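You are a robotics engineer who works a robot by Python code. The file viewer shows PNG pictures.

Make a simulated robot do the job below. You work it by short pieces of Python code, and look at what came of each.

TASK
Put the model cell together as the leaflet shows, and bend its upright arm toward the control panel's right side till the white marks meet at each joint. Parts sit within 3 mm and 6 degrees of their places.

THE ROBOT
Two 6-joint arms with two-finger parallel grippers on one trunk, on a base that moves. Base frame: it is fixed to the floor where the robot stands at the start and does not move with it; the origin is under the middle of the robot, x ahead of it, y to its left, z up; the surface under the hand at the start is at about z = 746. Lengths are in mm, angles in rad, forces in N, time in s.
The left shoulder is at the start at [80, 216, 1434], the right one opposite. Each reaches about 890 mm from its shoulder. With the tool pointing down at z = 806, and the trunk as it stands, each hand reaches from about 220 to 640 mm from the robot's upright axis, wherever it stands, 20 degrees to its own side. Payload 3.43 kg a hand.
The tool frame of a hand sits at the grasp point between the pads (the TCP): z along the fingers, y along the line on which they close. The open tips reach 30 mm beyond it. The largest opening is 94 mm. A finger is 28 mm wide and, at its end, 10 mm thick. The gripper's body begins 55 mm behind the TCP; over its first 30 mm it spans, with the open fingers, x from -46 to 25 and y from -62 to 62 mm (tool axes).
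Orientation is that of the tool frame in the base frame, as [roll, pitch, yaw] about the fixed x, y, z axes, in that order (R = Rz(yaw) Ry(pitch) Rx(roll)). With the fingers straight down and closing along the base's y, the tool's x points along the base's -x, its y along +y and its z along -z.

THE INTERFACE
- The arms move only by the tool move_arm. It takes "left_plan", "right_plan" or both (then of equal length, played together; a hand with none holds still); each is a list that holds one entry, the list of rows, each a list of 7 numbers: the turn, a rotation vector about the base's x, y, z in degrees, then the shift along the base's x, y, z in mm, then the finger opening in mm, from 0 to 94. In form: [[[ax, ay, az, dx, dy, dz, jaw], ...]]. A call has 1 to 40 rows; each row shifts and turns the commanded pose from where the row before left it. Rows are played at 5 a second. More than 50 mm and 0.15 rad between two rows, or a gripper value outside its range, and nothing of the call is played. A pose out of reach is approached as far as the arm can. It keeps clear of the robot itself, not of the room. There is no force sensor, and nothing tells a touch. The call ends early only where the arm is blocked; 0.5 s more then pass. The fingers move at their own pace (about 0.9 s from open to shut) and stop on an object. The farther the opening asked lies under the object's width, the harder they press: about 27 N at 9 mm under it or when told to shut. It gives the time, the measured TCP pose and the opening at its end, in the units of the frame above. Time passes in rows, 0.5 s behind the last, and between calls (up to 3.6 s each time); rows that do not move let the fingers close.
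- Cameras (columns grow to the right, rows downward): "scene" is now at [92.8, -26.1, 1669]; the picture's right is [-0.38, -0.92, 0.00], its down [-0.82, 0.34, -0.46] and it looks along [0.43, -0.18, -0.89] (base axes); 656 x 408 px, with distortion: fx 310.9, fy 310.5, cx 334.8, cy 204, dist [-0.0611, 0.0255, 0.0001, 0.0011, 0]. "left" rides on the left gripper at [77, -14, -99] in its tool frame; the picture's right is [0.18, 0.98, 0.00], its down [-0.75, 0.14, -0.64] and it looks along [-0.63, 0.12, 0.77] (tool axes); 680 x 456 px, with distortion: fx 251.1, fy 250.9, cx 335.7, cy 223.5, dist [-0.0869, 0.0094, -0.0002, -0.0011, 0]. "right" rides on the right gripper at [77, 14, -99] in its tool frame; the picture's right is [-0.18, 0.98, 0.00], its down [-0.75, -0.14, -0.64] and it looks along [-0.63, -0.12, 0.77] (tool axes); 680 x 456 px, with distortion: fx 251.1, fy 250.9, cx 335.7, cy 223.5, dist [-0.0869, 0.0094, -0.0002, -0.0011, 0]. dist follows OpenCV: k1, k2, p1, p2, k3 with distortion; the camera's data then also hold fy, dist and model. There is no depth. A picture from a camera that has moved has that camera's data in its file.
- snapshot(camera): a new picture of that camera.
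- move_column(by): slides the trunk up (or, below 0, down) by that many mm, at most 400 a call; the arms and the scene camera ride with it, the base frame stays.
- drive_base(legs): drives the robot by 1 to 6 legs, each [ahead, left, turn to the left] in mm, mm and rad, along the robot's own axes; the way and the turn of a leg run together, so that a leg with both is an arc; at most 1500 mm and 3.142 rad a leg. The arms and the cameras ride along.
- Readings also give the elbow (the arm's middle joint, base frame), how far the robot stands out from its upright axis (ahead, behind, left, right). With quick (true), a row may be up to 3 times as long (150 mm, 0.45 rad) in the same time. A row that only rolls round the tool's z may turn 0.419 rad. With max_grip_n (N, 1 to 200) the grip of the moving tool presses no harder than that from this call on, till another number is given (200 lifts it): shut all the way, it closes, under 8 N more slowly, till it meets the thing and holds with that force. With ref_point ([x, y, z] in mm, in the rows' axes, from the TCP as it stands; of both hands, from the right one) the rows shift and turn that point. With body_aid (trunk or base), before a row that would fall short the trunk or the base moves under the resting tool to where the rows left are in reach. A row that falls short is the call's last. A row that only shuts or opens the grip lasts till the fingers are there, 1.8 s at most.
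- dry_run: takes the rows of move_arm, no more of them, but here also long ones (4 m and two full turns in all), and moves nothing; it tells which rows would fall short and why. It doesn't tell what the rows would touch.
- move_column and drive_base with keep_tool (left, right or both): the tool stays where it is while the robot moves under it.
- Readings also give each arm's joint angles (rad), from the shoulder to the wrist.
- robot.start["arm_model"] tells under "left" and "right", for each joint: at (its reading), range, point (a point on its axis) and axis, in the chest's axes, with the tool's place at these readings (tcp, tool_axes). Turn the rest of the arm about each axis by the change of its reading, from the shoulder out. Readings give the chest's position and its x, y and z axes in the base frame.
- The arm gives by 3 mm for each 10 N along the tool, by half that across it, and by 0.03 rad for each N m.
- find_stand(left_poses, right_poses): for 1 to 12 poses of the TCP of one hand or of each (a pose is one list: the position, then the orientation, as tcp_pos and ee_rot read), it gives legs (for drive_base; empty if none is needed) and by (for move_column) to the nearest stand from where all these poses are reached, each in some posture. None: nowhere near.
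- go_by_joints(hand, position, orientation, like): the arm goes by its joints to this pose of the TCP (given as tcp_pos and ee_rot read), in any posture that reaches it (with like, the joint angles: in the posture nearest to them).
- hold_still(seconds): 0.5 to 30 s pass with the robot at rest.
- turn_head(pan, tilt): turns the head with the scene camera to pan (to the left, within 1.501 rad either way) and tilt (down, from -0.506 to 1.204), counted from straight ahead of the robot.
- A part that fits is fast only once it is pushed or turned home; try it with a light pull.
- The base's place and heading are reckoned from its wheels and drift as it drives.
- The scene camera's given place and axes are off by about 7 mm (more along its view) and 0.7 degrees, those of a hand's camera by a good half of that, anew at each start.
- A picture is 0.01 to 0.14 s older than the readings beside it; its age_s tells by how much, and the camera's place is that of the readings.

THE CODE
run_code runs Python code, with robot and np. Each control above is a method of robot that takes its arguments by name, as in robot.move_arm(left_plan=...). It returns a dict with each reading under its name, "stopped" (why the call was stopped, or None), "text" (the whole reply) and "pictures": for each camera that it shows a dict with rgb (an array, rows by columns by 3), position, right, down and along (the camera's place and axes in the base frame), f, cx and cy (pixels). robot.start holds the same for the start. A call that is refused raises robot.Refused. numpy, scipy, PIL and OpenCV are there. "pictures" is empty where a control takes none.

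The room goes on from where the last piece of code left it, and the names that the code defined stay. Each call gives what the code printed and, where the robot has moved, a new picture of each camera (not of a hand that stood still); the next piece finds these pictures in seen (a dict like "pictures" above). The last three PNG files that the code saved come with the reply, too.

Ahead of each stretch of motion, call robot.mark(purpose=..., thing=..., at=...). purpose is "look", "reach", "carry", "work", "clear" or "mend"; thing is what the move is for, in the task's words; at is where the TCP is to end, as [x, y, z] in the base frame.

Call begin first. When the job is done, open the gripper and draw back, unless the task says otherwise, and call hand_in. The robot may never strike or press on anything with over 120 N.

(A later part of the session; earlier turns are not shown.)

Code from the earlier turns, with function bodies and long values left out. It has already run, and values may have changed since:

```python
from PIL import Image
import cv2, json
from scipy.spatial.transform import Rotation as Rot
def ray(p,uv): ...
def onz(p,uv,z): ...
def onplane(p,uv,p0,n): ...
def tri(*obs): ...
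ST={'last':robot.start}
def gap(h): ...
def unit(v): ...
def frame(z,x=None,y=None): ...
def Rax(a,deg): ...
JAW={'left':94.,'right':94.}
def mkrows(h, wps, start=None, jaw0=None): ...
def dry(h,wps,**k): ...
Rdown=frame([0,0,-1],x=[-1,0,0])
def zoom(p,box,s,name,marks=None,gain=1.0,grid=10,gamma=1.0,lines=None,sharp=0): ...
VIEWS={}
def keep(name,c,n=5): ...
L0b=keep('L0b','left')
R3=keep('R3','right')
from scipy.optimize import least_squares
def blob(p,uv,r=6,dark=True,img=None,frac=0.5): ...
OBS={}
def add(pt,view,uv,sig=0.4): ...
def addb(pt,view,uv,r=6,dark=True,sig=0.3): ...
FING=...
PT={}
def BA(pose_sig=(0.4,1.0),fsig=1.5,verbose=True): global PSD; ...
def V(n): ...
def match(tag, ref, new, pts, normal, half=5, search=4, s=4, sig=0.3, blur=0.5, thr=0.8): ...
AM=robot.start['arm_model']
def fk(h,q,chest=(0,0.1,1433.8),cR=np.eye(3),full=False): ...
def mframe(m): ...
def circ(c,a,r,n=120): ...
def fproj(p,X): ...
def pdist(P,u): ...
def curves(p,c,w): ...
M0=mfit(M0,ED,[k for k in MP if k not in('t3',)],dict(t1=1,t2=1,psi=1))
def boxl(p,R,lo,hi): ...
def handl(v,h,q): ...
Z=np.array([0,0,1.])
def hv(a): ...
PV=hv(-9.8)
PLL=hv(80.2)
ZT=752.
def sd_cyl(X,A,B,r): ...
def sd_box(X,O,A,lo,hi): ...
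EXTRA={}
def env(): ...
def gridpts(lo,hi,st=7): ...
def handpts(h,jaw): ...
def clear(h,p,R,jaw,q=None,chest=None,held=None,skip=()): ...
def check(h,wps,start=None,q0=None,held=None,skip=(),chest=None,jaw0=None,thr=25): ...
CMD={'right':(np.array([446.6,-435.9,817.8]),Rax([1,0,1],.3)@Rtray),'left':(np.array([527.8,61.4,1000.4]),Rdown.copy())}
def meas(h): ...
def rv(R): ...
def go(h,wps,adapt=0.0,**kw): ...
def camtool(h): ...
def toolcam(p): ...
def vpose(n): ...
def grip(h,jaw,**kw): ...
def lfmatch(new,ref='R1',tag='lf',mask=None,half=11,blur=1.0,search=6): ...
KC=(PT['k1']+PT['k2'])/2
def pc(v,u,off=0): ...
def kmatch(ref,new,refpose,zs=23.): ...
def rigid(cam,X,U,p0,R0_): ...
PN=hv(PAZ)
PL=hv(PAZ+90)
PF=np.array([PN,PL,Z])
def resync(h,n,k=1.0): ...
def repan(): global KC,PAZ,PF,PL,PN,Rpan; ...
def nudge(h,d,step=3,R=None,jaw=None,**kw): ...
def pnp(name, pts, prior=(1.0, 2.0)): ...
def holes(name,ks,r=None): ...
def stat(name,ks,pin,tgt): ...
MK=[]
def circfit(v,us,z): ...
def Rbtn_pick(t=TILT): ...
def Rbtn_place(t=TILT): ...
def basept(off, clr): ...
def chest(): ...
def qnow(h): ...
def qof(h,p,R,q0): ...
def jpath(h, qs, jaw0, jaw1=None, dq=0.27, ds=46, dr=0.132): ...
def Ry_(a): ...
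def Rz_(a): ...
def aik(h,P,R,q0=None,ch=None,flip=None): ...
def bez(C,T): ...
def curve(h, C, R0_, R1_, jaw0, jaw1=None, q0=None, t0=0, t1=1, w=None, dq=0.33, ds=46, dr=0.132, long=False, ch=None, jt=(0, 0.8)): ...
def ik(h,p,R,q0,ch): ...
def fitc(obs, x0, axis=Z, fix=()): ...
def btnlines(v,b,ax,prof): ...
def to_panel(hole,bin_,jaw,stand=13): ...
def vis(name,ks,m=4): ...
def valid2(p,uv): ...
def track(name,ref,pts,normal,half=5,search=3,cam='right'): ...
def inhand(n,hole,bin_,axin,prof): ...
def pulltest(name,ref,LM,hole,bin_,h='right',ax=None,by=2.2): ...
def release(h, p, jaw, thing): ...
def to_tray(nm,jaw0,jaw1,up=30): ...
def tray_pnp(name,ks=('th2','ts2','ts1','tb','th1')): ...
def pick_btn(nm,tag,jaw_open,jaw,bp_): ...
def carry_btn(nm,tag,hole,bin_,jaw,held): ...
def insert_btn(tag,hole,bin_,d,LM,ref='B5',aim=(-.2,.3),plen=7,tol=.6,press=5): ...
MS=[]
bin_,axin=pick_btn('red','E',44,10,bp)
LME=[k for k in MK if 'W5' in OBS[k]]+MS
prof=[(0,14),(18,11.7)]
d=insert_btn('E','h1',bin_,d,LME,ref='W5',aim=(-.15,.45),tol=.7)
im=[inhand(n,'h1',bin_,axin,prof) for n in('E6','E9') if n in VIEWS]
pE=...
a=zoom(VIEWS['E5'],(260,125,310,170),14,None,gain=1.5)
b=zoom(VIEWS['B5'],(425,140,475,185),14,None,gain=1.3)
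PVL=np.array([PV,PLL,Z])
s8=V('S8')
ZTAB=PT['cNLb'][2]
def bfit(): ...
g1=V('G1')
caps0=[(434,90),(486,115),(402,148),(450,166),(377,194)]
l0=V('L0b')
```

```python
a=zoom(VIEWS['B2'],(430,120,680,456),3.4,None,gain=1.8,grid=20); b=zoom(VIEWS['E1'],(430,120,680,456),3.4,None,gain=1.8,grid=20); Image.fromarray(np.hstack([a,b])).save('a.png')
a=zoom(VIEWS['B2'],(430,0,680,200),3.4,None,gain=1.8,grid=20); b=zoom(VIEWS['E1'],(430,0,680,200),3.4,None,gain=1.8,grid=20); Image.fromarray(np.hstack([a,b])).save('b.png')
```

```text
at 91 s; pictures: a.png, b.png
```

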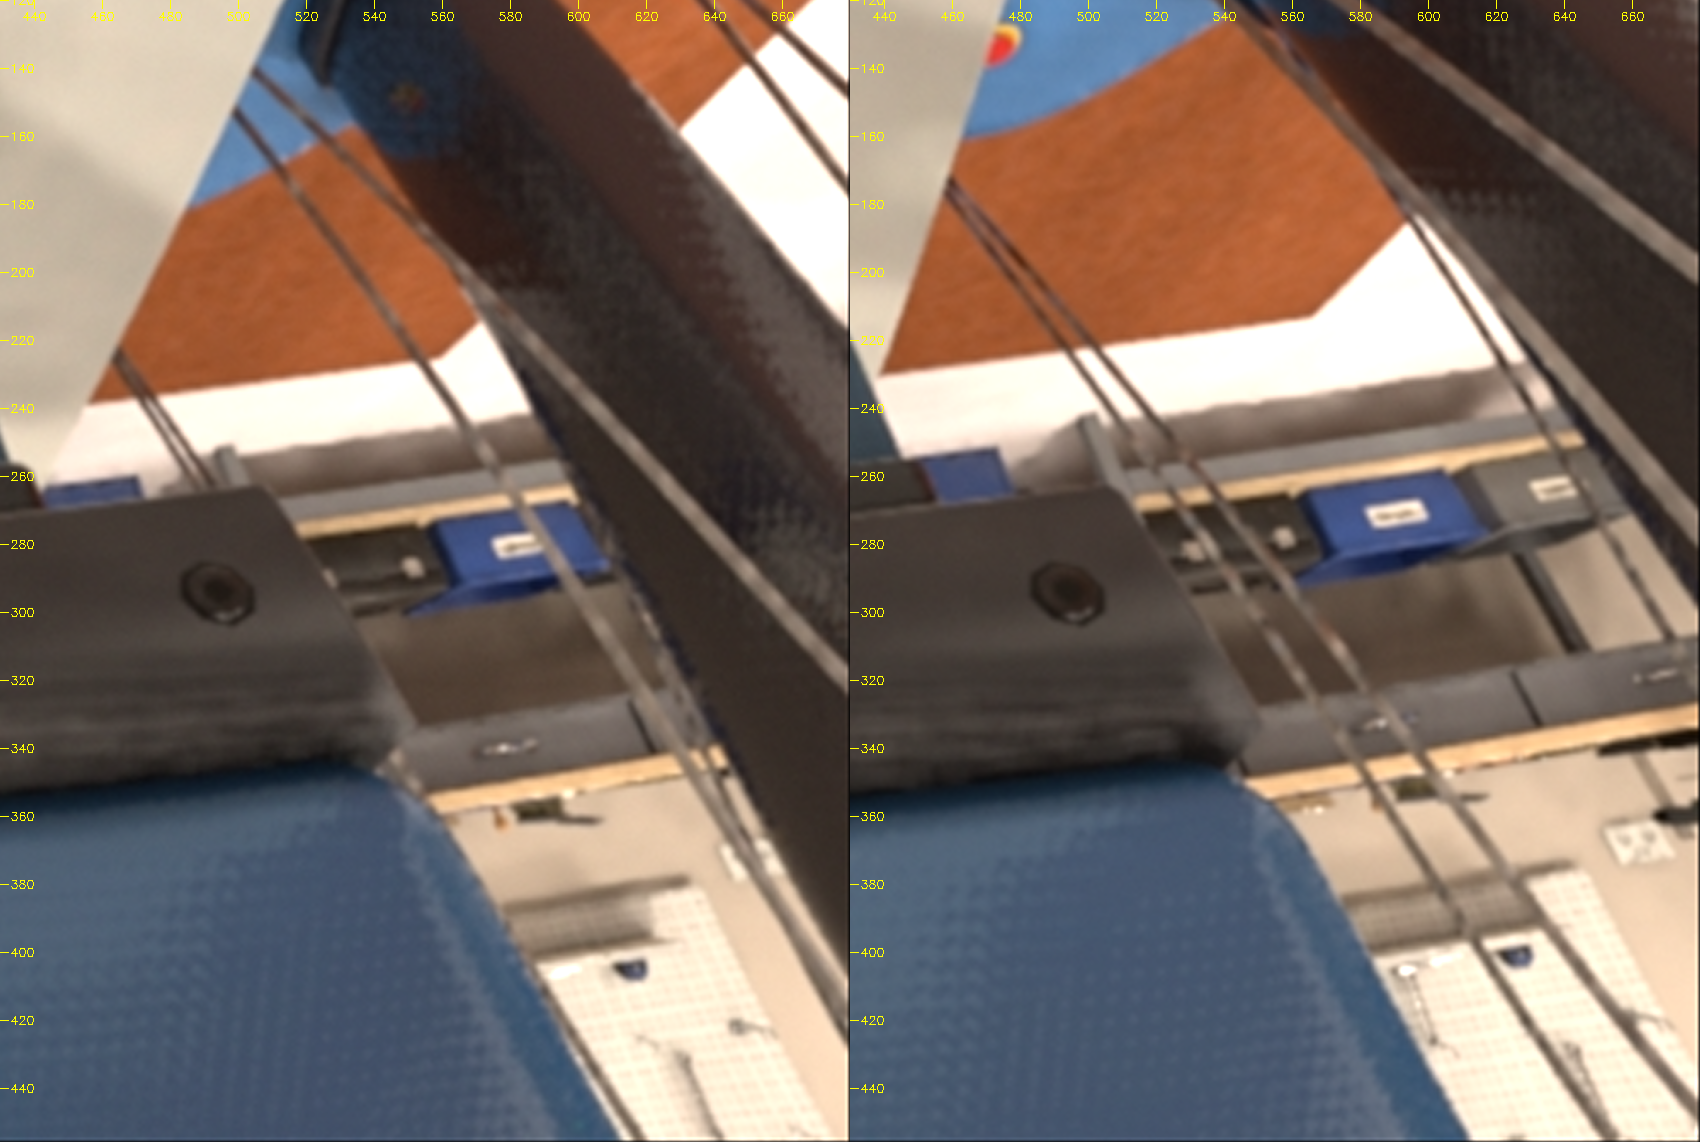

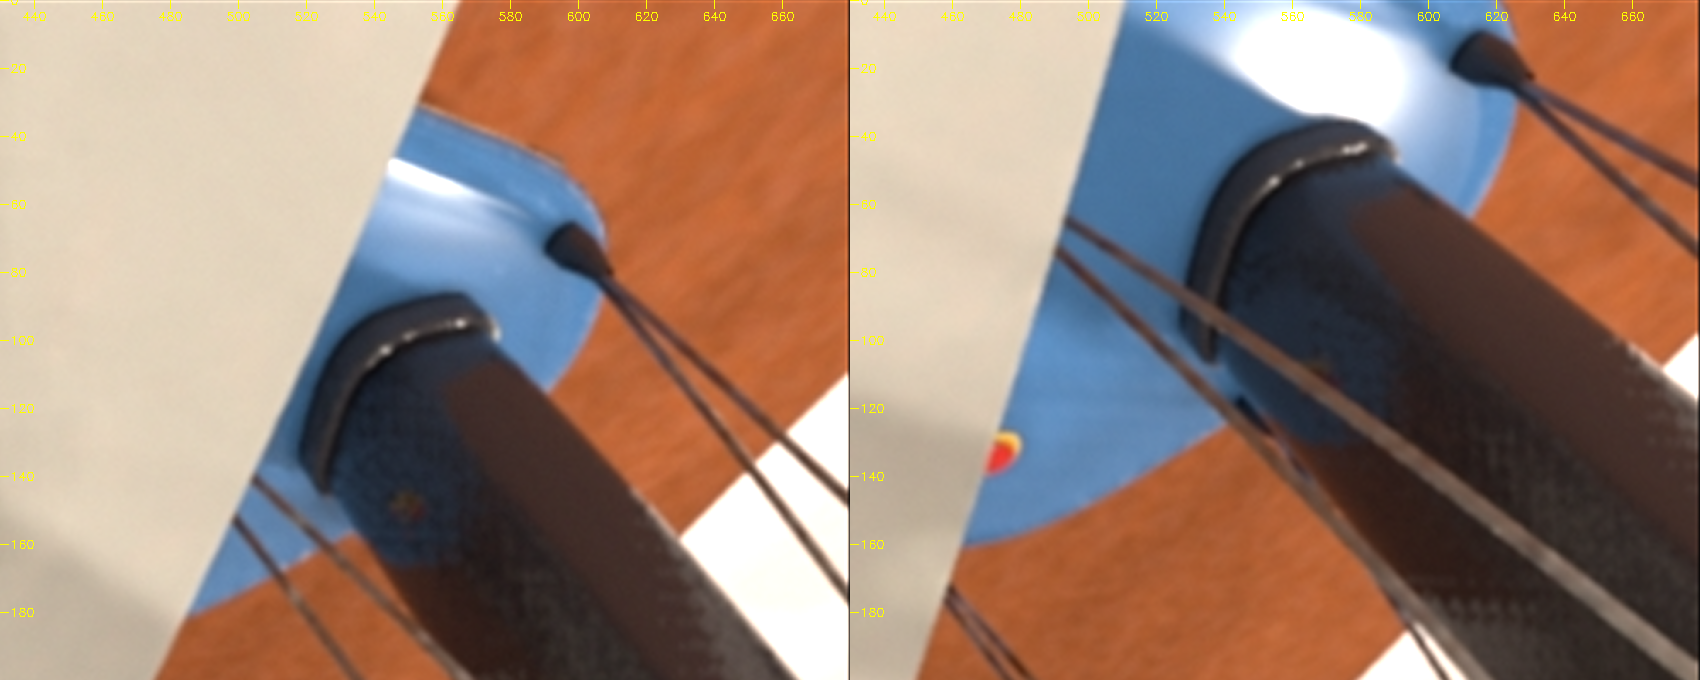

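```python
def line2(o1,o2):
    N=[];D=[]
    for v,(a,b) in(o1,o2):
        o,d1=ray(v,a);_,d2=ray(v,b); n=unit(np.cross(d1,d2)); N.append(n);D.append(n@o)
    return lambda z:np.linalg.solve(np.array(N+[Z]),np.array(D+[z]))
for nm,f_ in(('a',line2((V('B2'),((505,141),(676,315))),(V('E1'),((494,64),(678,200))))),('b',line2((V('B2'),((499,152),(645,363))),(V('E1'),((491,73),(678,274))))),('c',line2((V('B2'),((465,224),(493,262))),(V('E1'),((460,175),(660,422)))))):
    print(nm,[f_(z).round() for z in(300,500,740,1000)])
print('rear anchor',tri((V('B2'),(609,80)),(V('E1'),(630,23))))
# heading-aware kinematics
HEAD=[0.0]
def bframe(b): return np.array([b[0],b[1],b[3]]),Rax(Z,b[2])
def aikb(h,P,R,b,q0=None,flip=None):
    c,Rb=bframe(b); return aik(h,(np.atleast_2d(P)-c)@Rb,Rb.T@np.reshape(R,(-1,3,3)),q0,np.zeros(3),flip)
def margin(h,P,R,b):
    q=aikb(h,P,R,b); rg=np.array(AM[h]['range']); m=np.minimum(q-rg[:,0],rg[:,1]-q); m[:,3]=np.minimum(m[:,3],q[:,3]-.2); return np.delete(m,[2,4,6],1).min(),q
MF=dict(M0); MF.update(t1=30,t2=75,t3=-15,psi=-54.8); ff=mframe(MF); lf=ff['l']; vf=ff['v']
HUB={'sL':(ff['S']+lf*31,-lf),'eL':(ff['E']+lf*13,-lf),'wL':(ff['W']+lf*10,-lf),'sR':(ff['S']-lf*73.5,lf),'eR':(ff['E']-lf*74,lf),'wR':(ff['W']-lf*60,lf)}
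print({k:v[0].round() for k,v in HUB.items()})
def tooldir(ax,th,ph):
    # ph=0: wrist raised, ph=90: wrist toward the robot's side (-vf)
    return unit(ax*np.cos(np.radians(th))+np.sin(np.radians(th))*(-Z*np.cos(np.radians(ph))+vf*np.sin(np.radians(ph))))
def best(h,P,dirs,b):
    o=[]
    for hz in(1130,1230,1330,1434,1505):
        for d in dirs: o.append((margin(h,P-d*34,frame(d,x=[.3,.2,.9]),(*b,hz))[0],hz))
    m=max(o); return '%.2f/%d'%m
CAPS={f'{s}{c}':np.array([*(PV*v_+PLL*l_)[:2],753.6]) for s,v_ in(('w',454),('e',539),('s',624)) for c,l_ in(('1',264),('2',348))}
BE=np.array([829.8,-128.6,760.])
for b in[(0,0,0),(100,60,-10),(110,150,-20),(130,220,-25),(140,260,-35),(130,300,-45)]:
    print('base',b,'v,l',(PVL@np.array([b[0],b[1],0]))[:2].round())
    for th in(0,25):
        print('  th',th,{k:best('left' if k[1]=='L' else 'right',P,[tooldir(a,th,ph) for ph in(0,45,90)],b) for k,(P,a) in HUB.items()})
    print('  R caps by left',{k:best('left',P,[tooldir(a,25,ph) for ph in(0,45,90)],b) for k,(P,a) in HUB.items() if k[1]=='R'})
    print('  tray by right',{k:best('right',P,[unit(-Z+.45*unit((P-[b[0]+60,b[1]-200,0])*[1,1,0]))],b) for k,P in CAPS.items() if k[1]=='1'},' beacon L',[best('left',BE,[unit(-Z*np.cos(t)+np.sin(t)*hv(-45))],b) for t in np.radians([20,35,50])])
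```

```text
a [array([ 150., -166.,  300.]), array([  91., -153.,  500.]), array([  20., -137.,  740.]), array([ -57., -119., 1000.])]
b [array([ 145., -156.,  300.]), array([ 114., -143.,  500.]), array([  76., -128.,  740.]), array([  36., -111., 1000.])]
c [array([224., 106., 300.]), array([174.,  95., 500.]), array([114.,  82., 740.]), array([  49.,   68., 1000.])]
rear anchor (array([-231.15, -105.99,  313.64]), array([0.1, 0.1]))
{'sL': array([512.,  11., 837.]), 'eL': array([533., -50., 945.]), 'wL': array([ 589., -135.,  918.]), 'sR': array([427., -49., 837.]), 'eR': array([ 462., -100.,  945.]), 'wR': array([ 532., -175.,  918.])}
base (0, 0, 0) v,l [0. 0.]
  th 0 {'sL': '-0.36/1130', 'eL': '-0.31/1130', 'wL': '-0.71/1130', 'sR': '0.89/1434', 'eR': '0.88/1505', 'wR': '0.98/1434'}
  th 25 {'sL': '-0.05/1230', 'eL': '0.04/1130', 'wL': '0.14/1130', 'sR': '0.90/1505', 'eR': '0.83/1505', 'wR': '1.03/1505'}
  R caps by left {'sR': '0.63/1434', 'eR': '0.65/1330', 'wR': '0.72/1230'}
  tray by right {'w1': '0.84/1330', 'e1': '0.74/1330', 's1': '0.71/1230'}  beacon L ['-0.69/1130', '-0.42/1130', '-0.24/1130']
base (100, 60, -10) v,l [88. 76.]
  th 0 {'sL': '-0.29/1130', 'eL': '-0.14/1130', 'wL': '-0.10/1130', 'sR': '0.75/1434', 'eR': '0.78/1505', 'wR': '0.75/1330'}
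  th 25 {'sL': '0.10/1434', 'eL': '0.28/1505', 'wL': '0.29/1130', 'sR': '0.73/1505', 'eR': '0.66/1505', 'wR': '0.91/1505'}
  R caps by left {'sR': '0.31/1434', 'eR': '0.35/1505', 'wR': '0.43/1130'}
  tray by right {'w1': '0.91/1434', 'e1': '0.80/1330', 's1': '0.86/1330'}  beacon L ['0.52/1130', '0.72/1130', '0.96/1130']
base (110, 150, -20) v,l [ 83. 167.]
  th 0 {'sL': '-0.13/1130', 'eL': '-0.00/1130', 'wL': '0.03/1130', 'sR': '0.65/1330', 'eR': '0.60/1330', 'wR': '0.59/1330'}
  th 25 {'sL': '0.34/1434', 'eL': '0.40/1505', 'wL': '0.43/1130', 'sR': '0.85/1505', 'eR': '0.76/1505', 'wR': '0.99/1505'}
  R caps by left {'sR': '0.13/1330', 'eR': '0.23/1130', 'wR': '0.33/1130'}
  tray by right {'w1': '0.92/1434', 'e1': '0.81/1434', 's1': '0.88/1330'}  beacon L ['0.50/1130', '0.74/1130', '0.99/1130']
base (130, 220, -25) v,l [ 91. 239.]
  th 0 {'sL': '0.00/1130', 'eL': '0.11/1130', 'wL': '0.14/1130', 'sR': '0.42/1434', 'eR': '0.42/1505', 'wR': '0.46/1330'}
  th 25 {'sL': '0.46/1434', 'eL': '0.50/1505', 'wL': '0.56/1230', 'sR': '0.86/1505', 'eR': '0.85/1505', 'wR': '0.94/1434'}
  R caps by left {'sR': '0.10/1330', 'eR': '0.16/1130', 'wR': '0.27/1230'}
  tray by right {'w1': '0.97/1434', 'e1': '0.95/1434', 's1': '0.84/1330'}  beacon L ['0.35/1130', '0.78/1130', '1.02/1130']
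base (140, 260, -35) v,l [ 94. 280.]
  th 0 {'sL': '0.09/1330', 'eL': '0.17/1130', 'wL': '0.19/1230', 'sR': '0.42/1434', 'eR': '0.42/1505', 'wR': '0.45/1330'}
  th 25 {'sL': '0.50/1434', 'eL': '0.56/1505', 'wL': '0.61/1230', 'sR': '0.85/1434', 'eR': '0.88/1434', 'wR': '0.96/1330'}
  R caps by left {'sR': '0.08/1330', 'eR': '0.10/1130', 'wR': '0.21/1130'}
  tray by right {'w1': '0.93/1434', 'e1': '0.89/1434', 's1': '0.86/1330'}  beacon L ['0.59/1130', '0.72/1130', '0.98/1130']
base (130, 300, -45) v,l [ 77. 318.]
  th 0 {'sL': '0.11/1330', 'eL': '0.19/1130', 'wL': '0.21/1130', 'sR': '0.44/1230', 'eR': '0.44/1330', 'wR': '0.47/1230'}
  th 25 {'sL': '0.52/1434', 'eL': '0.58/1505', 'wL': '0.63/1230', 'sR': '0.92/1434', 'eR': '0.93/1434', 'wR': '0.96/1330'}
  R caps by left {'sR': '0.09/1330', 'eR': '0.08/1130', 'wR': '0.19/1130'}
  tray by right {'w1': '0.90/1434', 'e1': '0.80/1330', 's1': '0.73/1330'}  beacon L ['0.57/1130', '0.71/1230', '0.97/1130']
at 91 s; pictures: none, as the robot has not moved
```

```python
EXTRA['btn']=lambda X:sd_box(X,KC*[1,1,0],[PN,PL,Z],(-22,59,868),(0,88,1032))
EXTRA['peg']=lambda X:sd_cyl(X,np.array([*PT['peg'][:2],1047]),np.array([*PT['peg'][:2],1057]),4)
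_env=env
def env():
    E=_env(); E['table']=lambda X:np.where(X@PV>335,X[:,2]-ZT,np.hypot(335-X@PV,np.maximum(X[:,2]-ZT,0))); E['wall']=lambda X:960-X@PV; return E
def ride(h,p,R,b,n=8,dz=0):
    # clearances while the base goes along an arc to b=(x,y,deg) and the trunk then sinks
    th=np.radians(b[2]); Rb=Rax(Z,b[2]); c=np.r_[np.linalg.solve(np.eye(2)-Rb[:2,:2],b[:2]),0]; q=aik(h,p,R,qnow(h))[0]; J=fk(h,q,chest(),full=True)[2]; t=np.linspace(0,1,12)[:,None]
    P={k:(X@R.T+p,r) for k,(X,r) in handpts(h,94).items()}; P['fore']=(J[5]+(J[4]-J[5])*t,41); P['elbow']=(np.vstack([J[4]+(J[3]-J[4])*t[::3],J[3]+(J[2]-J[3])*t]),65); w={}
    for s,z_ in [(s,0) for s in np.linspace(0,1,n)]+[(1,z_) for z_ in np.linspace(0,dz,4)]:
        Rs=Rax(Z,b[2]*s)
        for e,fn in env().items():
            for k,(X,r) in P.items(): w[k,e]=min(w.get((k,e),1e9),round(float((fn((X-c)@Rs.T+c+Z*z_)-r).min())))
    print(h,'q',q,'ends at',Rb@(p-c)+c+Z*dz,sorted((v,k) for k,v in w.items())[:5])
B1_=(120,190,-22)
pr=np.array([535,-262,1120.]); Rr=frame(hv(16),x=hv(-74))
pl=np.array([605,95,1030.]); Rl=Rax(Z,-19)@Rax([0,1,0],-45)@Rdown
ride('right',pr,Rr,B1_,dz=-150); ride('left',pl,Rl,B1_,dz=-150)
pa=pE-PN*26-PL*3
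wr=[(pa,None,38,13)]+curve('right',[pa,pa-PN*60-PL*25,pr],CMD['right'][1],Rr,38,56)
p0=CMD['left'][0]; wl=curve('left',[p0,p0+[10,50,10],pl],Rdown,Rl,94,44,t0=.15,w=np.zeros(3))
check('right',wr,start=(pE,CMD['right'][1]),jaw0=38); check('left',wl,thr=40)
```

```text
right q [ 0.38 -0.21 -0.    2.05  1.24 -0.7  -2.72] ends at [ 517.9  -253.34  970.  ] [(61, ('finger', 'keys')), (61, ('finger', 'panel')), (108, ('finger', 'btn')), (115, ('finger', 'post')), (118, ('body', 'keys'))]
left q [-0.19  0.14 -0.    1.85  0.11 -1.21 -0.14] ends at [716.53  51.45 880.  ] [(58, ('body', 'wA')), (60, ('finger', 'wA')), (67, ('body', 'fo')), (70, ('finger', 'fo')), (84, ('finger', 'eB'))]
curve 9 rows, bow [ 0.02  0.2  -0.01] pen 0.00
curve 7 rows, bow [0. 0. 0.] pen 1.17
12 rows; max dq/row 0.36; limit margin 0.28; q end [ 0.38 -0.21 -0.    2.05  1.24 -0.7  -2.72] 
  near: [((-10.1, 0), ('finger', 'btn')), ((10.5, 0), ('finger', 'panel')), ((22.2, 0), ('finger', 'keys')), ((22.4, 2), ('wrist', 'eA')), ((23.7, 0), ('finger', 'peg'))]
7 rows; max dq/row 0.15; limit margin 0.04; q end [-0.19  0.14 -0.    1.85  0.11 -1.21 -0.14] 
  near: [((14.3, 0), ('body', 'wA')), ((15.6, 0), ('finger', 'wA')), ((16.5, 0), ('finger', 'eB')), ((23.2, 0), ('finger', 'fo')), ((23.5, 0), ('body', 'fo'))]
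at 91 s; pictures: none, as the robot has not moved
```

```python
pr=np.array([455,-285,1025.]); Rr=Rax(Z,38)@Rax([0,1,0],-38)@Rdown
pl=np.array([610,100,1020.])
ride('right',pr,Rr,B1_,dz=-150); ride('left',pl,Rl,B1_,dz=-150)
wr=[(pa,None,38,13)]+curve('right',[pa,pa-PN*70-PL*45,pr],CMD['right'][1],Rr,38,56,t0=.1)
wl=curve('left',[p0,p0+[10,50,0],pl],Rdown,Rl,94,44,t0=.05,w=np.zeros(3))
check('right',wr,start=(pE,CMD['right'][1]),jaw0=38); check('left',wl,thr=40)
dry('right',wr,start=CMD['right']); dry('left',wl,start=CMD['left']);
```

```text
right q [ 0.49 -0.06 -0.    2.13  0.61 -1.72 -0.95] ends at [ 435.11 -244.69  875.  ] [(91, ('finger', 'table')), (101, ('finger', 'panel')), (102, ('finger', 'keys')), (103, ('finger', 'eA')), (105, ('finger', 'sB'))]
left q [-0.17  0.15 -0.    1.81  0.12 -1.18 -0.16] ends at [723.04  54.21 870.  ] [(66, ('body', 'wA')), (69, ('finger', 'wA')), (74, ('body', 'fo')), (77, ('finger', 'fo')), (85, ('finger', 'eB'))]
curve 13 rows, bow [ 0.05  0.06 -0.03] pen 0.00
curve 7 rows, bow [0. 0. 0.] pen 0.56
16 rows; max dq/row 0.31; limit margin 0.28; q end [ 0.49 -0.06 -0.    2.13  0.61 -1.72 -0.95] 
  near: [((-10.1, 0), ('finger', 'btn')), ((10.5, 0), ('finger', 'panel')), ((22.2, 0), ('finger', 'keys')), ((22.4, 2), ('wrist', 'eA')), ((23.7, 0), ('finger', 'peg'))]
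7 rows; max dq/row 0.14; limit margin 0.05; q end [-0.17  0.15 -0.    1.81  0.12 -1.18 -0.16] 
  near: [((11.8, 0), ('body', 'wA')), ((13.1, 0), ('finger', 'eB')), ((14.0, 0), ('finger', 'wA')), ((20.3, 0), ('finger', 'fo')), ((20.5, 0), ('body', 'fo'))]
every row is in reach
every row is in reach
at 91 s; pictures: scene
```

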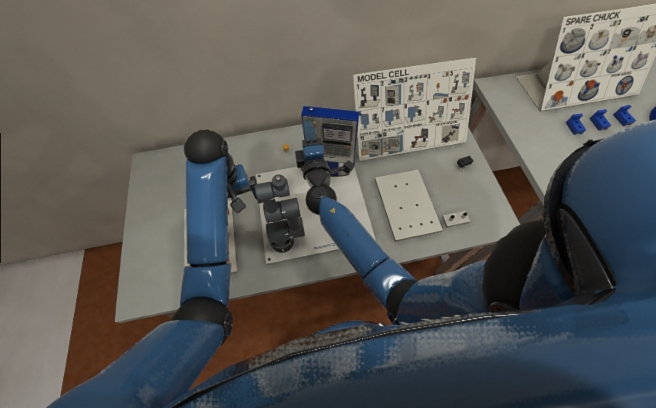

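```python
def go2(wl,wr,delay=0,**kw):
    rl=mkrows('left',wl,start=CMD['left']); rr=mkrows('right',wr,start=CMD['right'])
    if delay>0: rl=[[0]*6+[JAW['left']]]*delay+rl
    if delay<0: rr=[[0]*6+[JAW['right']]]*(-delay)+rr
    n=max(len(rl),len(rr)); rl+=[[0]*6+[rl[-1][6]]]*(n-len(rl)); rr+=[[0]*6+[rr[-1][6]]]*(n-len(rr)); assert n<=40
    r=robot.move_arm(left_plan=[rl],right_plan=[rr],**kw); ST['last']=r
    for h,rows in(('left',rl),('right',rr)):
        p,R=CMD[h]; JAW[h]=rows[-1][6]
        for x in rows: p=p+np.array(x[3:6]); R=Rot.from_rotvec(np.radians(x[:3])).as_matrix()@R
        pm,Rm=meas(h); CMD[h]=(pm,Rm) if r['stopped'] else (p,R); print(h,'at',pm,'err',pm-p,'rot err',rv(Rm@R.T),'gap',gap(h),'q',r[h+'_joint angles'])
    print('t',r['time_s'],r['stopped'],r['chest position']); return r
robot.mark(purpose='clear',thing='red stop button',at=pr.tolist()); release('right',pE,38,'')
wl=[(p0+[3,15,0],None,90,15)]+curve('left',[p0+[3,15,0],p0+[15,50,0],pl],Rdown,Rl,90,44,w=np.zeros(3))
go2(wl,wr,delay=6)
L1=keep('L1','left'); R21=keep('R21','right'); S21=keep('S21','scene')
zoom(L1,(0,0,680,300),2.6,'a.png',grid=20,gain=1.3);zoom(R21,(200,0,680,300),3.6,'b.png',grid=20,gain=1.6);
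```

```text
released 37.8
curve 7 rows, bow [0. 0. 0.] pen 0.31
left at [ 609.08   99.45 1018.58] err [-0.92 -0.55 -1.42] rot err [ 0.1  -0.06  0.25] gap 43.6 q [-0.175, 0.148, 0.0, 1.803, 0.115, -1.173, -0.155]
right at [ 455.07 -286.36 1023.98] err [ 0.07 -1.36 -1.02] rot err [0.2  0.03 0.14] gap 61.5 q [0.494, -0.061, 0.0, 2.119, 0.611, -1.724, -0.958]
t 95.6 None [0.9, -1.6, 1433.8]
at 96 s; pictures: scene, right, left, a.png, b.png
```

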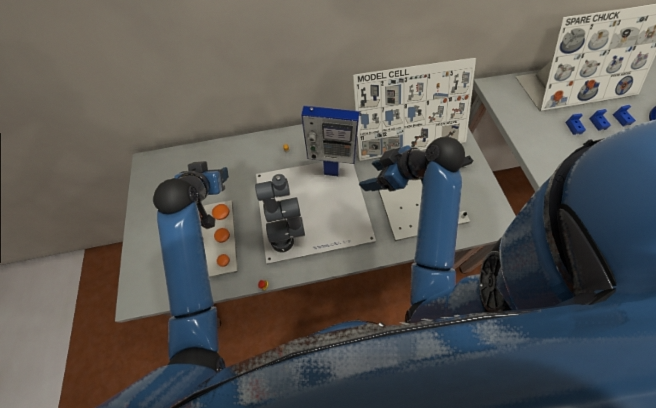

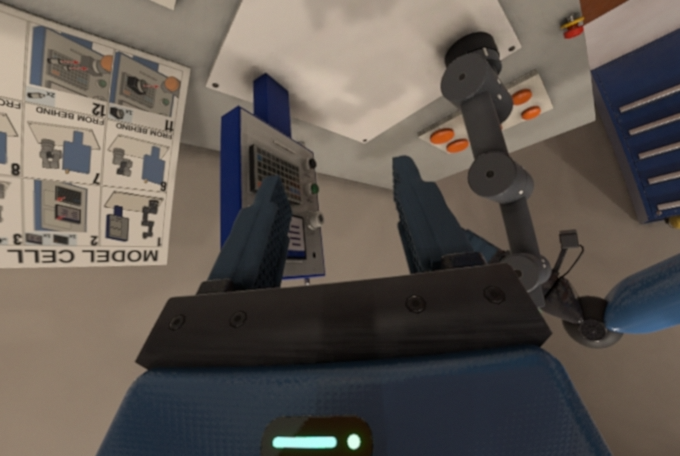

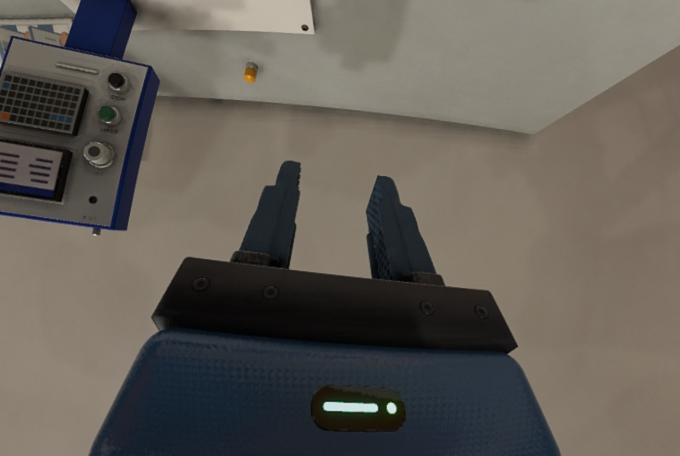

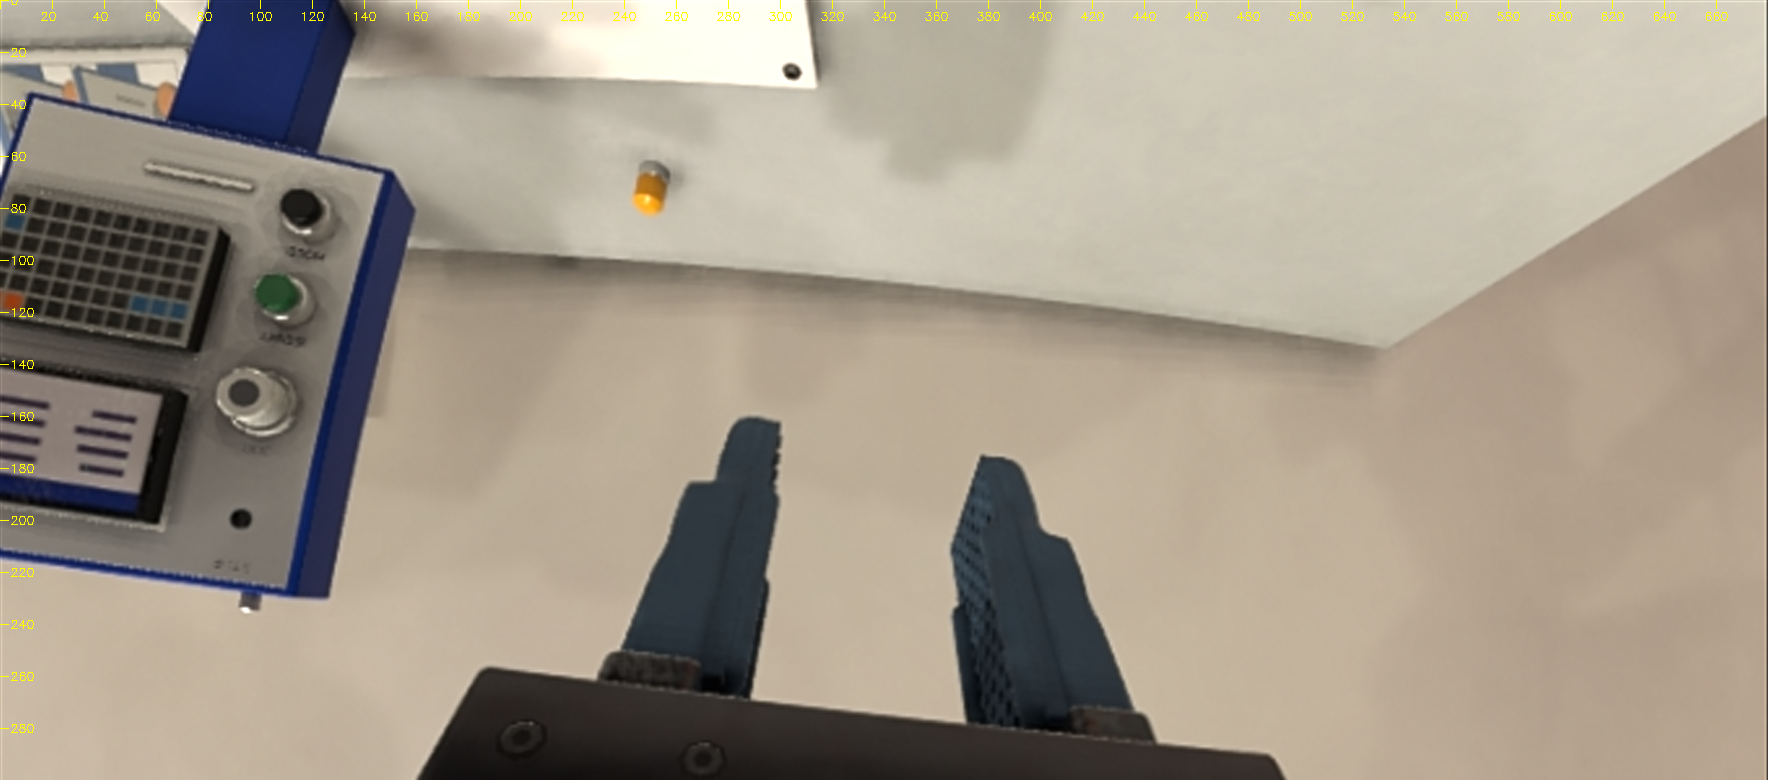

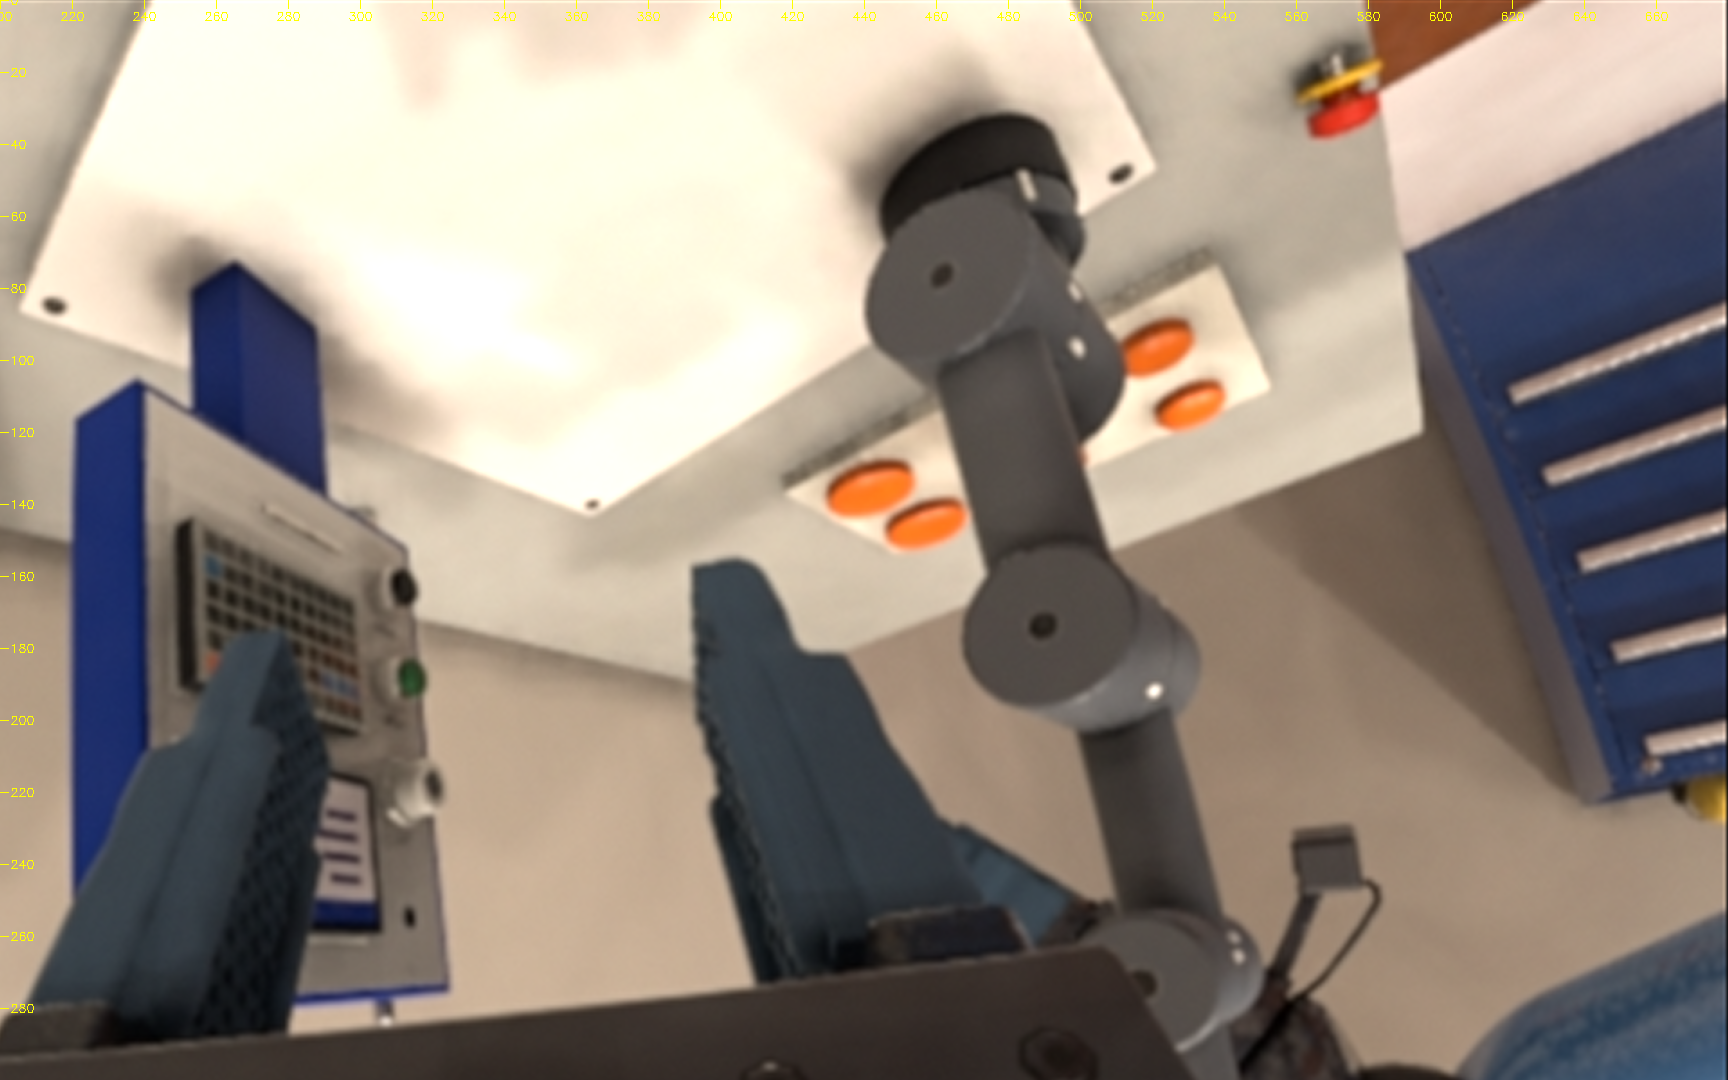

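```python
print(ST['last']['text'])
a=zoom(R21,(550,0,600,50),16,None,gain=1.5,sharp=.5); b=zoom(S21,(250,272,275,297),32,None,gain=1.5,grid=5); Image.fromarray(np.hstack([a,b])).save('a.png')
zoom(L1,(50,55,170,245),6.5,'b.png',gain=1.3,sharp=.5)
X,e=tri((V('R21'),(572,27)),(V('S21'),(262.7,284.3))); print(X,e,PVL@X)
for n in('E5','E6','E8','E9','E9p'): print(n,VIEWS[n]['st']['chest position'],VIEWS[n]['st']['right_finger_gap'],VIEWS[n]['st']['robot x, y, heading'])
Image.fromarray(np.hstack([zoom(VIEWS[n],(300,135,370,210),8,None,gain=2,sharp=.5) for n in('E8','E9','E9p')])).save('c.png')
```

```text
time_s: 95.6
left_tcp_pos: [608.9, 99.4, 1018.2]
left_ee_rot: [3.138, 0.785, 2.811]
left_finger_gap: 43.6
left_joint angles: [-0.175, 0.148, 0.0, 1.803, 0.115, -1.173, -0.155]
left_elbow: [167.2, 199.6, 1080.8]
right_tcp_pos: [454.8, -284.7, 1023.8]
right_ee_rot: [3.137, 0.665, -2.479]
right_finger_gap: 61.5
right_joint angles: [0.494, -0.061, 0.0, 2.119, 0.611, -1.724, -0.958]
right_elbow: [95.5, -222.4, 1068.6]
left joints allow a turn about the tool's z of: [2.793, -3.142]
right joints allow a turn about the tool's z of: [3.84, -1.92]
trunk travel left (down, up): [-765.0, 75.0]
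robot x, y, heading: [0.4, -0.1, 0.001]
stands out: [650.0, 332.0, 304.0, 425.0]
chest position: [0.9, -1.6, 1433.8]
chest axes: [[1.0, 0.0, -0.0002], [0.0, 1.0, 0.0002], [0.0002, -0.0002, 1.0]]
head pan, tilt: [-0.394, 1.091]
[376.51  89.25 753.48] [0.15 0.15] [355.82 152.03 753.48]
E5 [-0.1, -1.5, 1433.9] 22.6 [0.4, -0.1, 0.001]
E6 [0.3, -1.2, 1433.9] 22.6 [0.4, -0.1, 0.001]
E8 [0.3, -1.2, 1433.9] 22.6 [0.4, -0.1, 0.001]
E9 [-1.4, 2.0, 1433.1] 22.6 [0.1, -0.0, 0.001]
E9p [1.4, -0.7, 1433.1] 22.6 [0.8, -0.3, 0.001]
at 96 s; pictures: a.png, b.png, c.png
```

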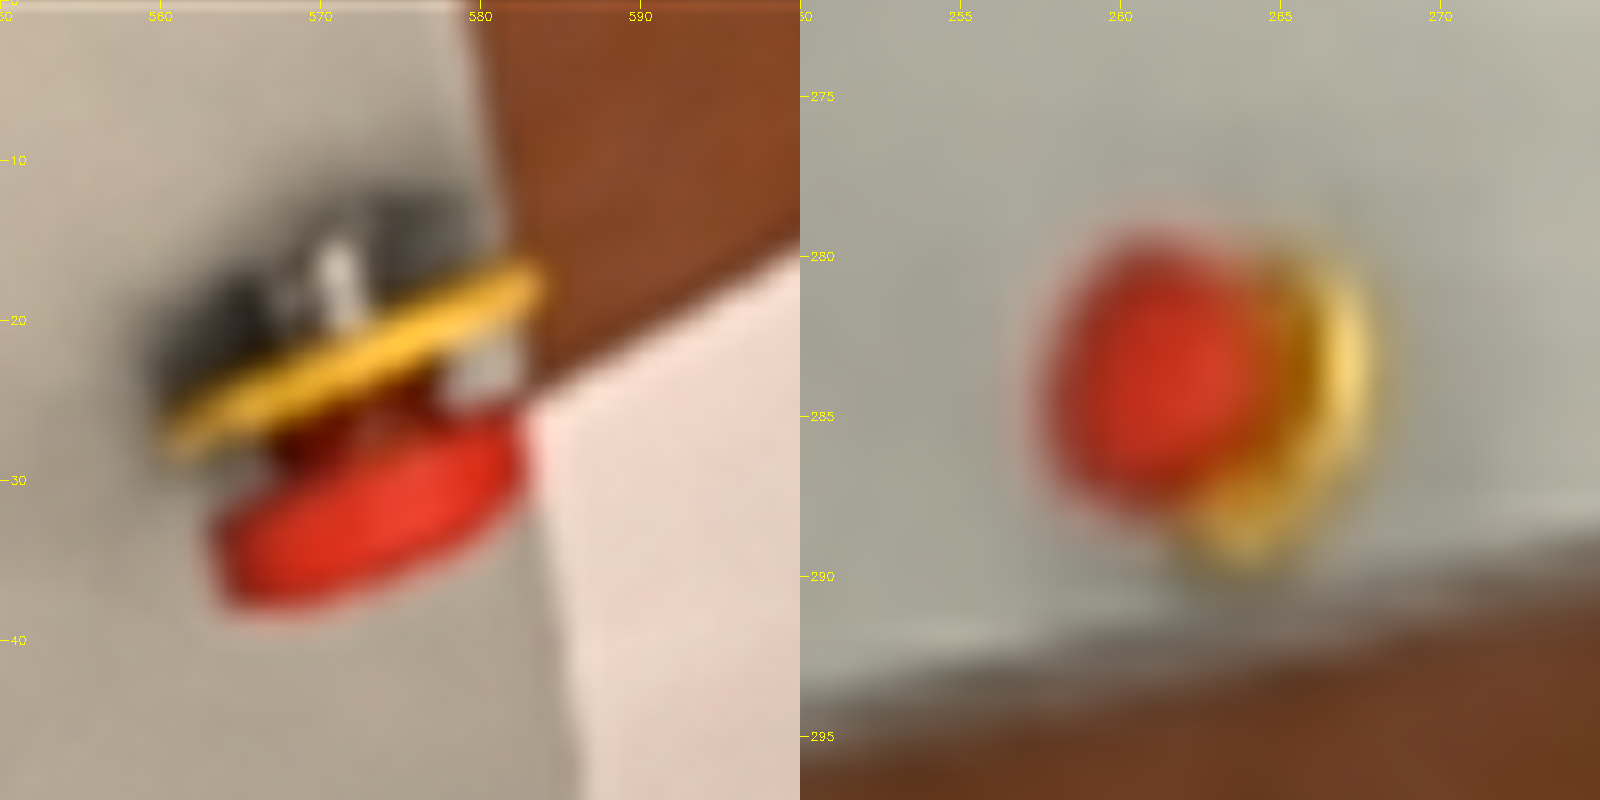

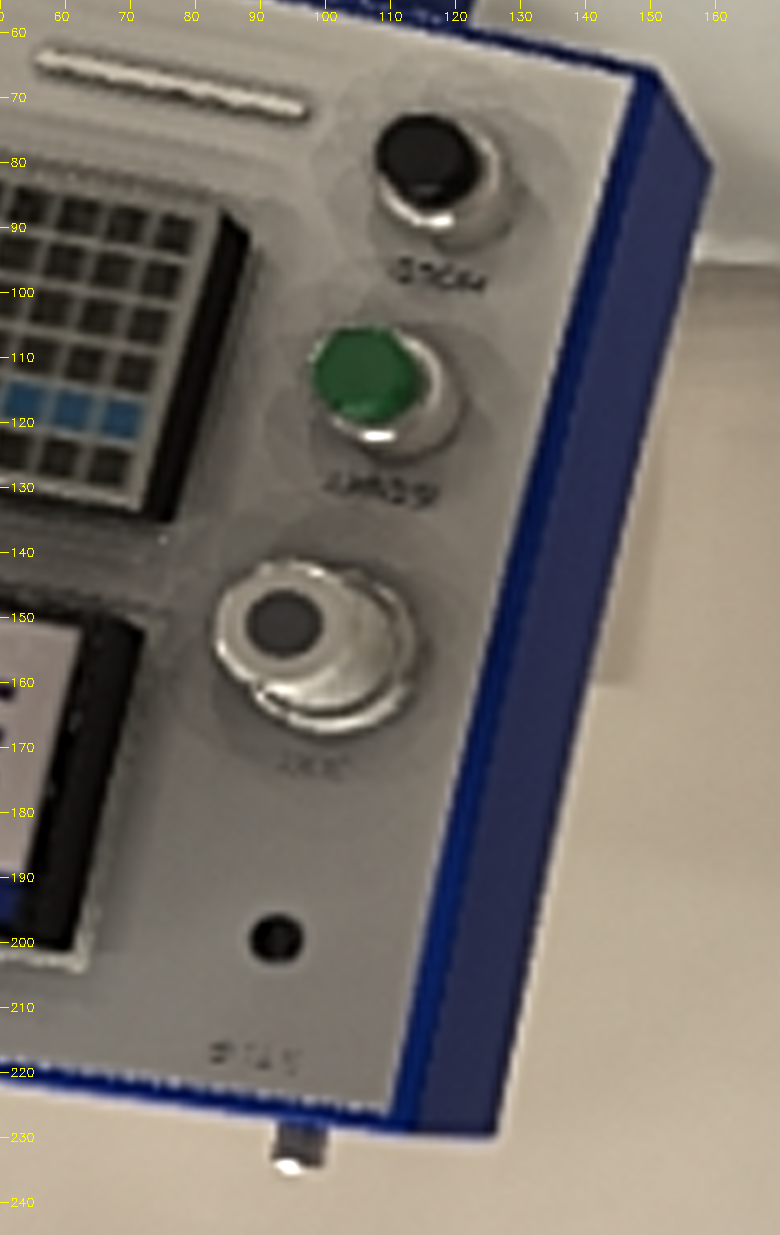

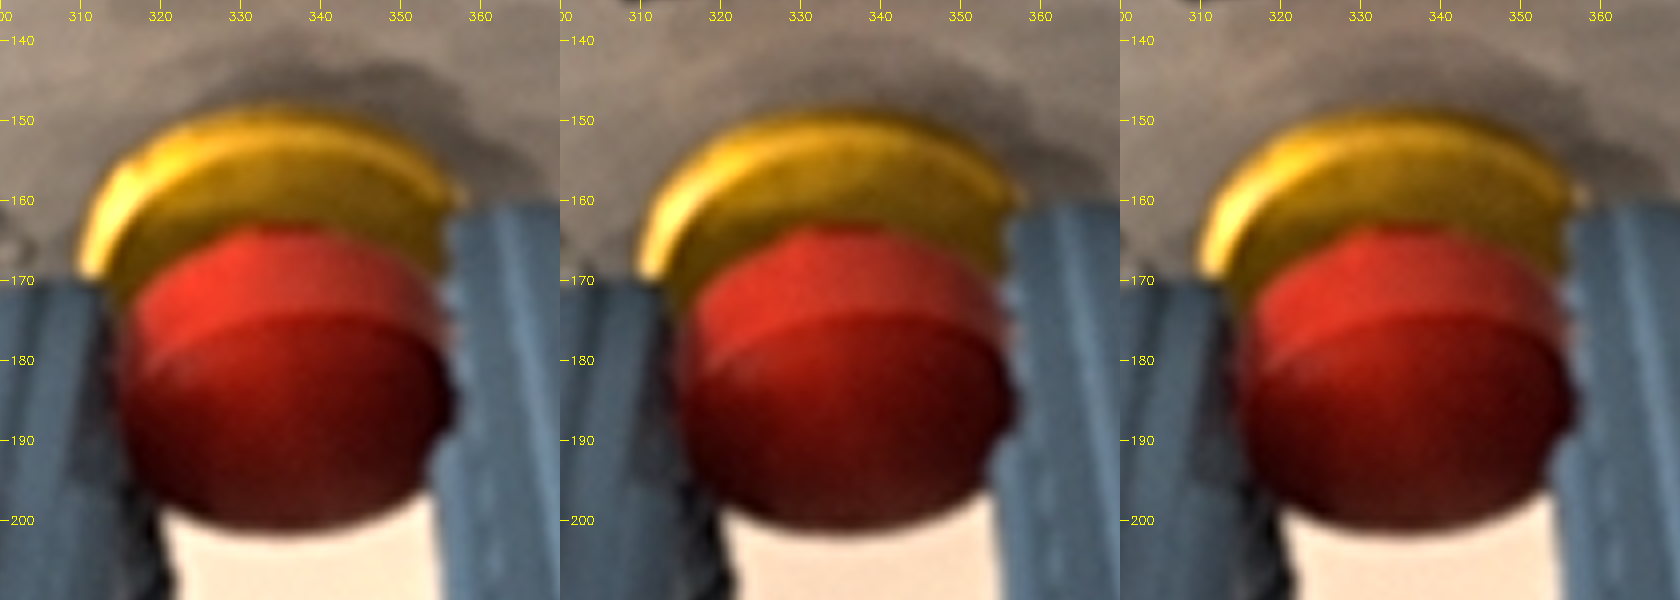

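```python
def axv(t,ph): return np.sin(np.radians(t))*hv(ph)+np.cos(np.radians(t))*Z
RED=[(1.3,13.9),(10.8,11.7),(16.5,11.7),(-7,3.5)]
def fitpart(obs,x0,rings,prior=(10,10,10,20,40),sg=.4):
    x0=np.array(x0,float)
    def res(x):
        a=axv(x[3],x[4]); o=[]
        for v,i,us in obs:
            P=fproj(v,circ(x[:3]+a*rings[i][0],a,rings[i][1])); o+=[pdist(P,np.array(u))/sg for u in us]
        return np.r_[o,(x-x0)/prior]
    s=least_squares(res,x0,loss='soft_l1'); print('fit',s.x,'rms %.2f'%np.sqrt(np.mean(s.fun**2))); return s.x
xr=fitpart([(V('R21'),0,[(560,27.5),(584,16.8),(572,22.3)]),(V('R21'),1,[(563,33),(582.3,25.5)]),(V('R21'),2,[(564.5,37.5),(582.8,30)]),(V('S21'),0,[(268,283.5),(264,290),(265,279.5)]),(V('S21'),2,[(257.4,285),(261,279.3),(261,288.3)])],[376,86,749,33,90],RED)
a=axv(*xr[3:]); print('lowest points',[circ(xr[:3]+a*h_,a,r_)[:,2].min() for h_,r_ in[(0,14),(-7,3.5)]])
# the other buttons: top centres against their holes
match('','W5','E5',vis('E5',MS,6),PN,half=6,search=2,thr=.8); match('','W5','E5',vis('E5',[k for k in MK if 'W5' in OBS[k]],5),PN,half=5,search=2,thr=.75)
match('','R14','L1',vis('L1',[k for k in MK if 'R14' in OBS[k]],5),PN,half=5.5,search=4,thr=.6); match('','W5','L1',vis('L1',MS,6),PN,half=6,search=4,thr=.7)
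addb('h1','L1',(92.4,199.3),7,sig=.2); addb('pFL','L1',(304.5,27.3),6,sig=.3); add('gBL','L1',(147.6,67.3),.5); add('beac','L1',(249.7,76.5),.8)
addb('wtop','L1',(93.6,150.8),9,sig=.25); addb('wtop','E5',(426,158),13,sig=.25); addb('wtop','E9p',(432,174.5),13,sig=.25)
match('','W5','E9p',vis('E9p',MS,6),PN,half=6,search=2,thr=.8); match('','W5','E9p',vis('E9p',[k for k in MK if 'W5' in OBS[k]],5),PN,half=5,search=2,thr=.75)
for k,u,r_ in(('pFR',(215,84.6),6),('pFL',(364.3,140),3.5),('pNL',(511.2,48),6),('hS',(461.5,76),6),('hE',(489.6,173.8),7)): addb(k,'R21',u,r_,sig=.3)
lfmatch('R21',mask=lambda u:u[0]<180 and u[1]<262)
for k in('pNR','pFL','pNL','h1'): addb(k,'S21',OBS[k]['S3'][0],3.5)
zoom(L0b,(230,140,440,250),8,'a.png',gain=1.6)
FING['left']=[]
del FING['left']
BA(pose_sig=(.7,1.2),fsig=3,verbose=False); repan(); print('white top - hole',PF@(PT['wtop']-PT['h2']),PSD['wtop'])
for nm,hole,u in(('green','h3',(106.3,112.3)),('black','h4',(115.7,79.5))): print(nm,PF@(onplane(V('L1'),u,PT[hole]-PN*14.5,PN)-PT[hole]))
zoom(L1,(50,55,170,245),6.5,'b.png',gain=1.3,lines=sum([btnlines(V('L1'),PT[k],PN,pr_) for k,pr_ in(('h4',[(0,9.9),(15,6.7)]),('h3',[(0,9.9),(15,6.7)]),('h2',[(0,13.3),(17,5.8)]))],[]));
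```

```text
fit [374.19  84.57 748.29  34.98  65.69] rms 0.98
lowest points [np.float64(740.2672597593981), np.float64(740.5501179261599)]
leaflet pts 25
right [ -1.89  -1.51   3.44  -4.27   3.02 -13.26] sd [0.25 0.29 0.26 1.03 0.77 0.57]
left [ 1.65 -1.05 -4.09 -3.36 -4.28  4.04] sd [1.21 1.31 0.88 2.73 2.51 2.36]
scene [ 1.69 -8.66 -0.8   1.48 -6.03 -9.49] sd [1.76 2.26 1.38 2.31 1.82 1.27]
panel az -29.726645399845253 [ 641.72 -255.66  921.38]
white top - hole [-17.11  -0.02  -0.12] [0.42 0.3  0.28]
green [-14.5    1.12   0.63]
black [-14.5    1.21   1.25]
at 96 s; pictures: a.png, b.png
```

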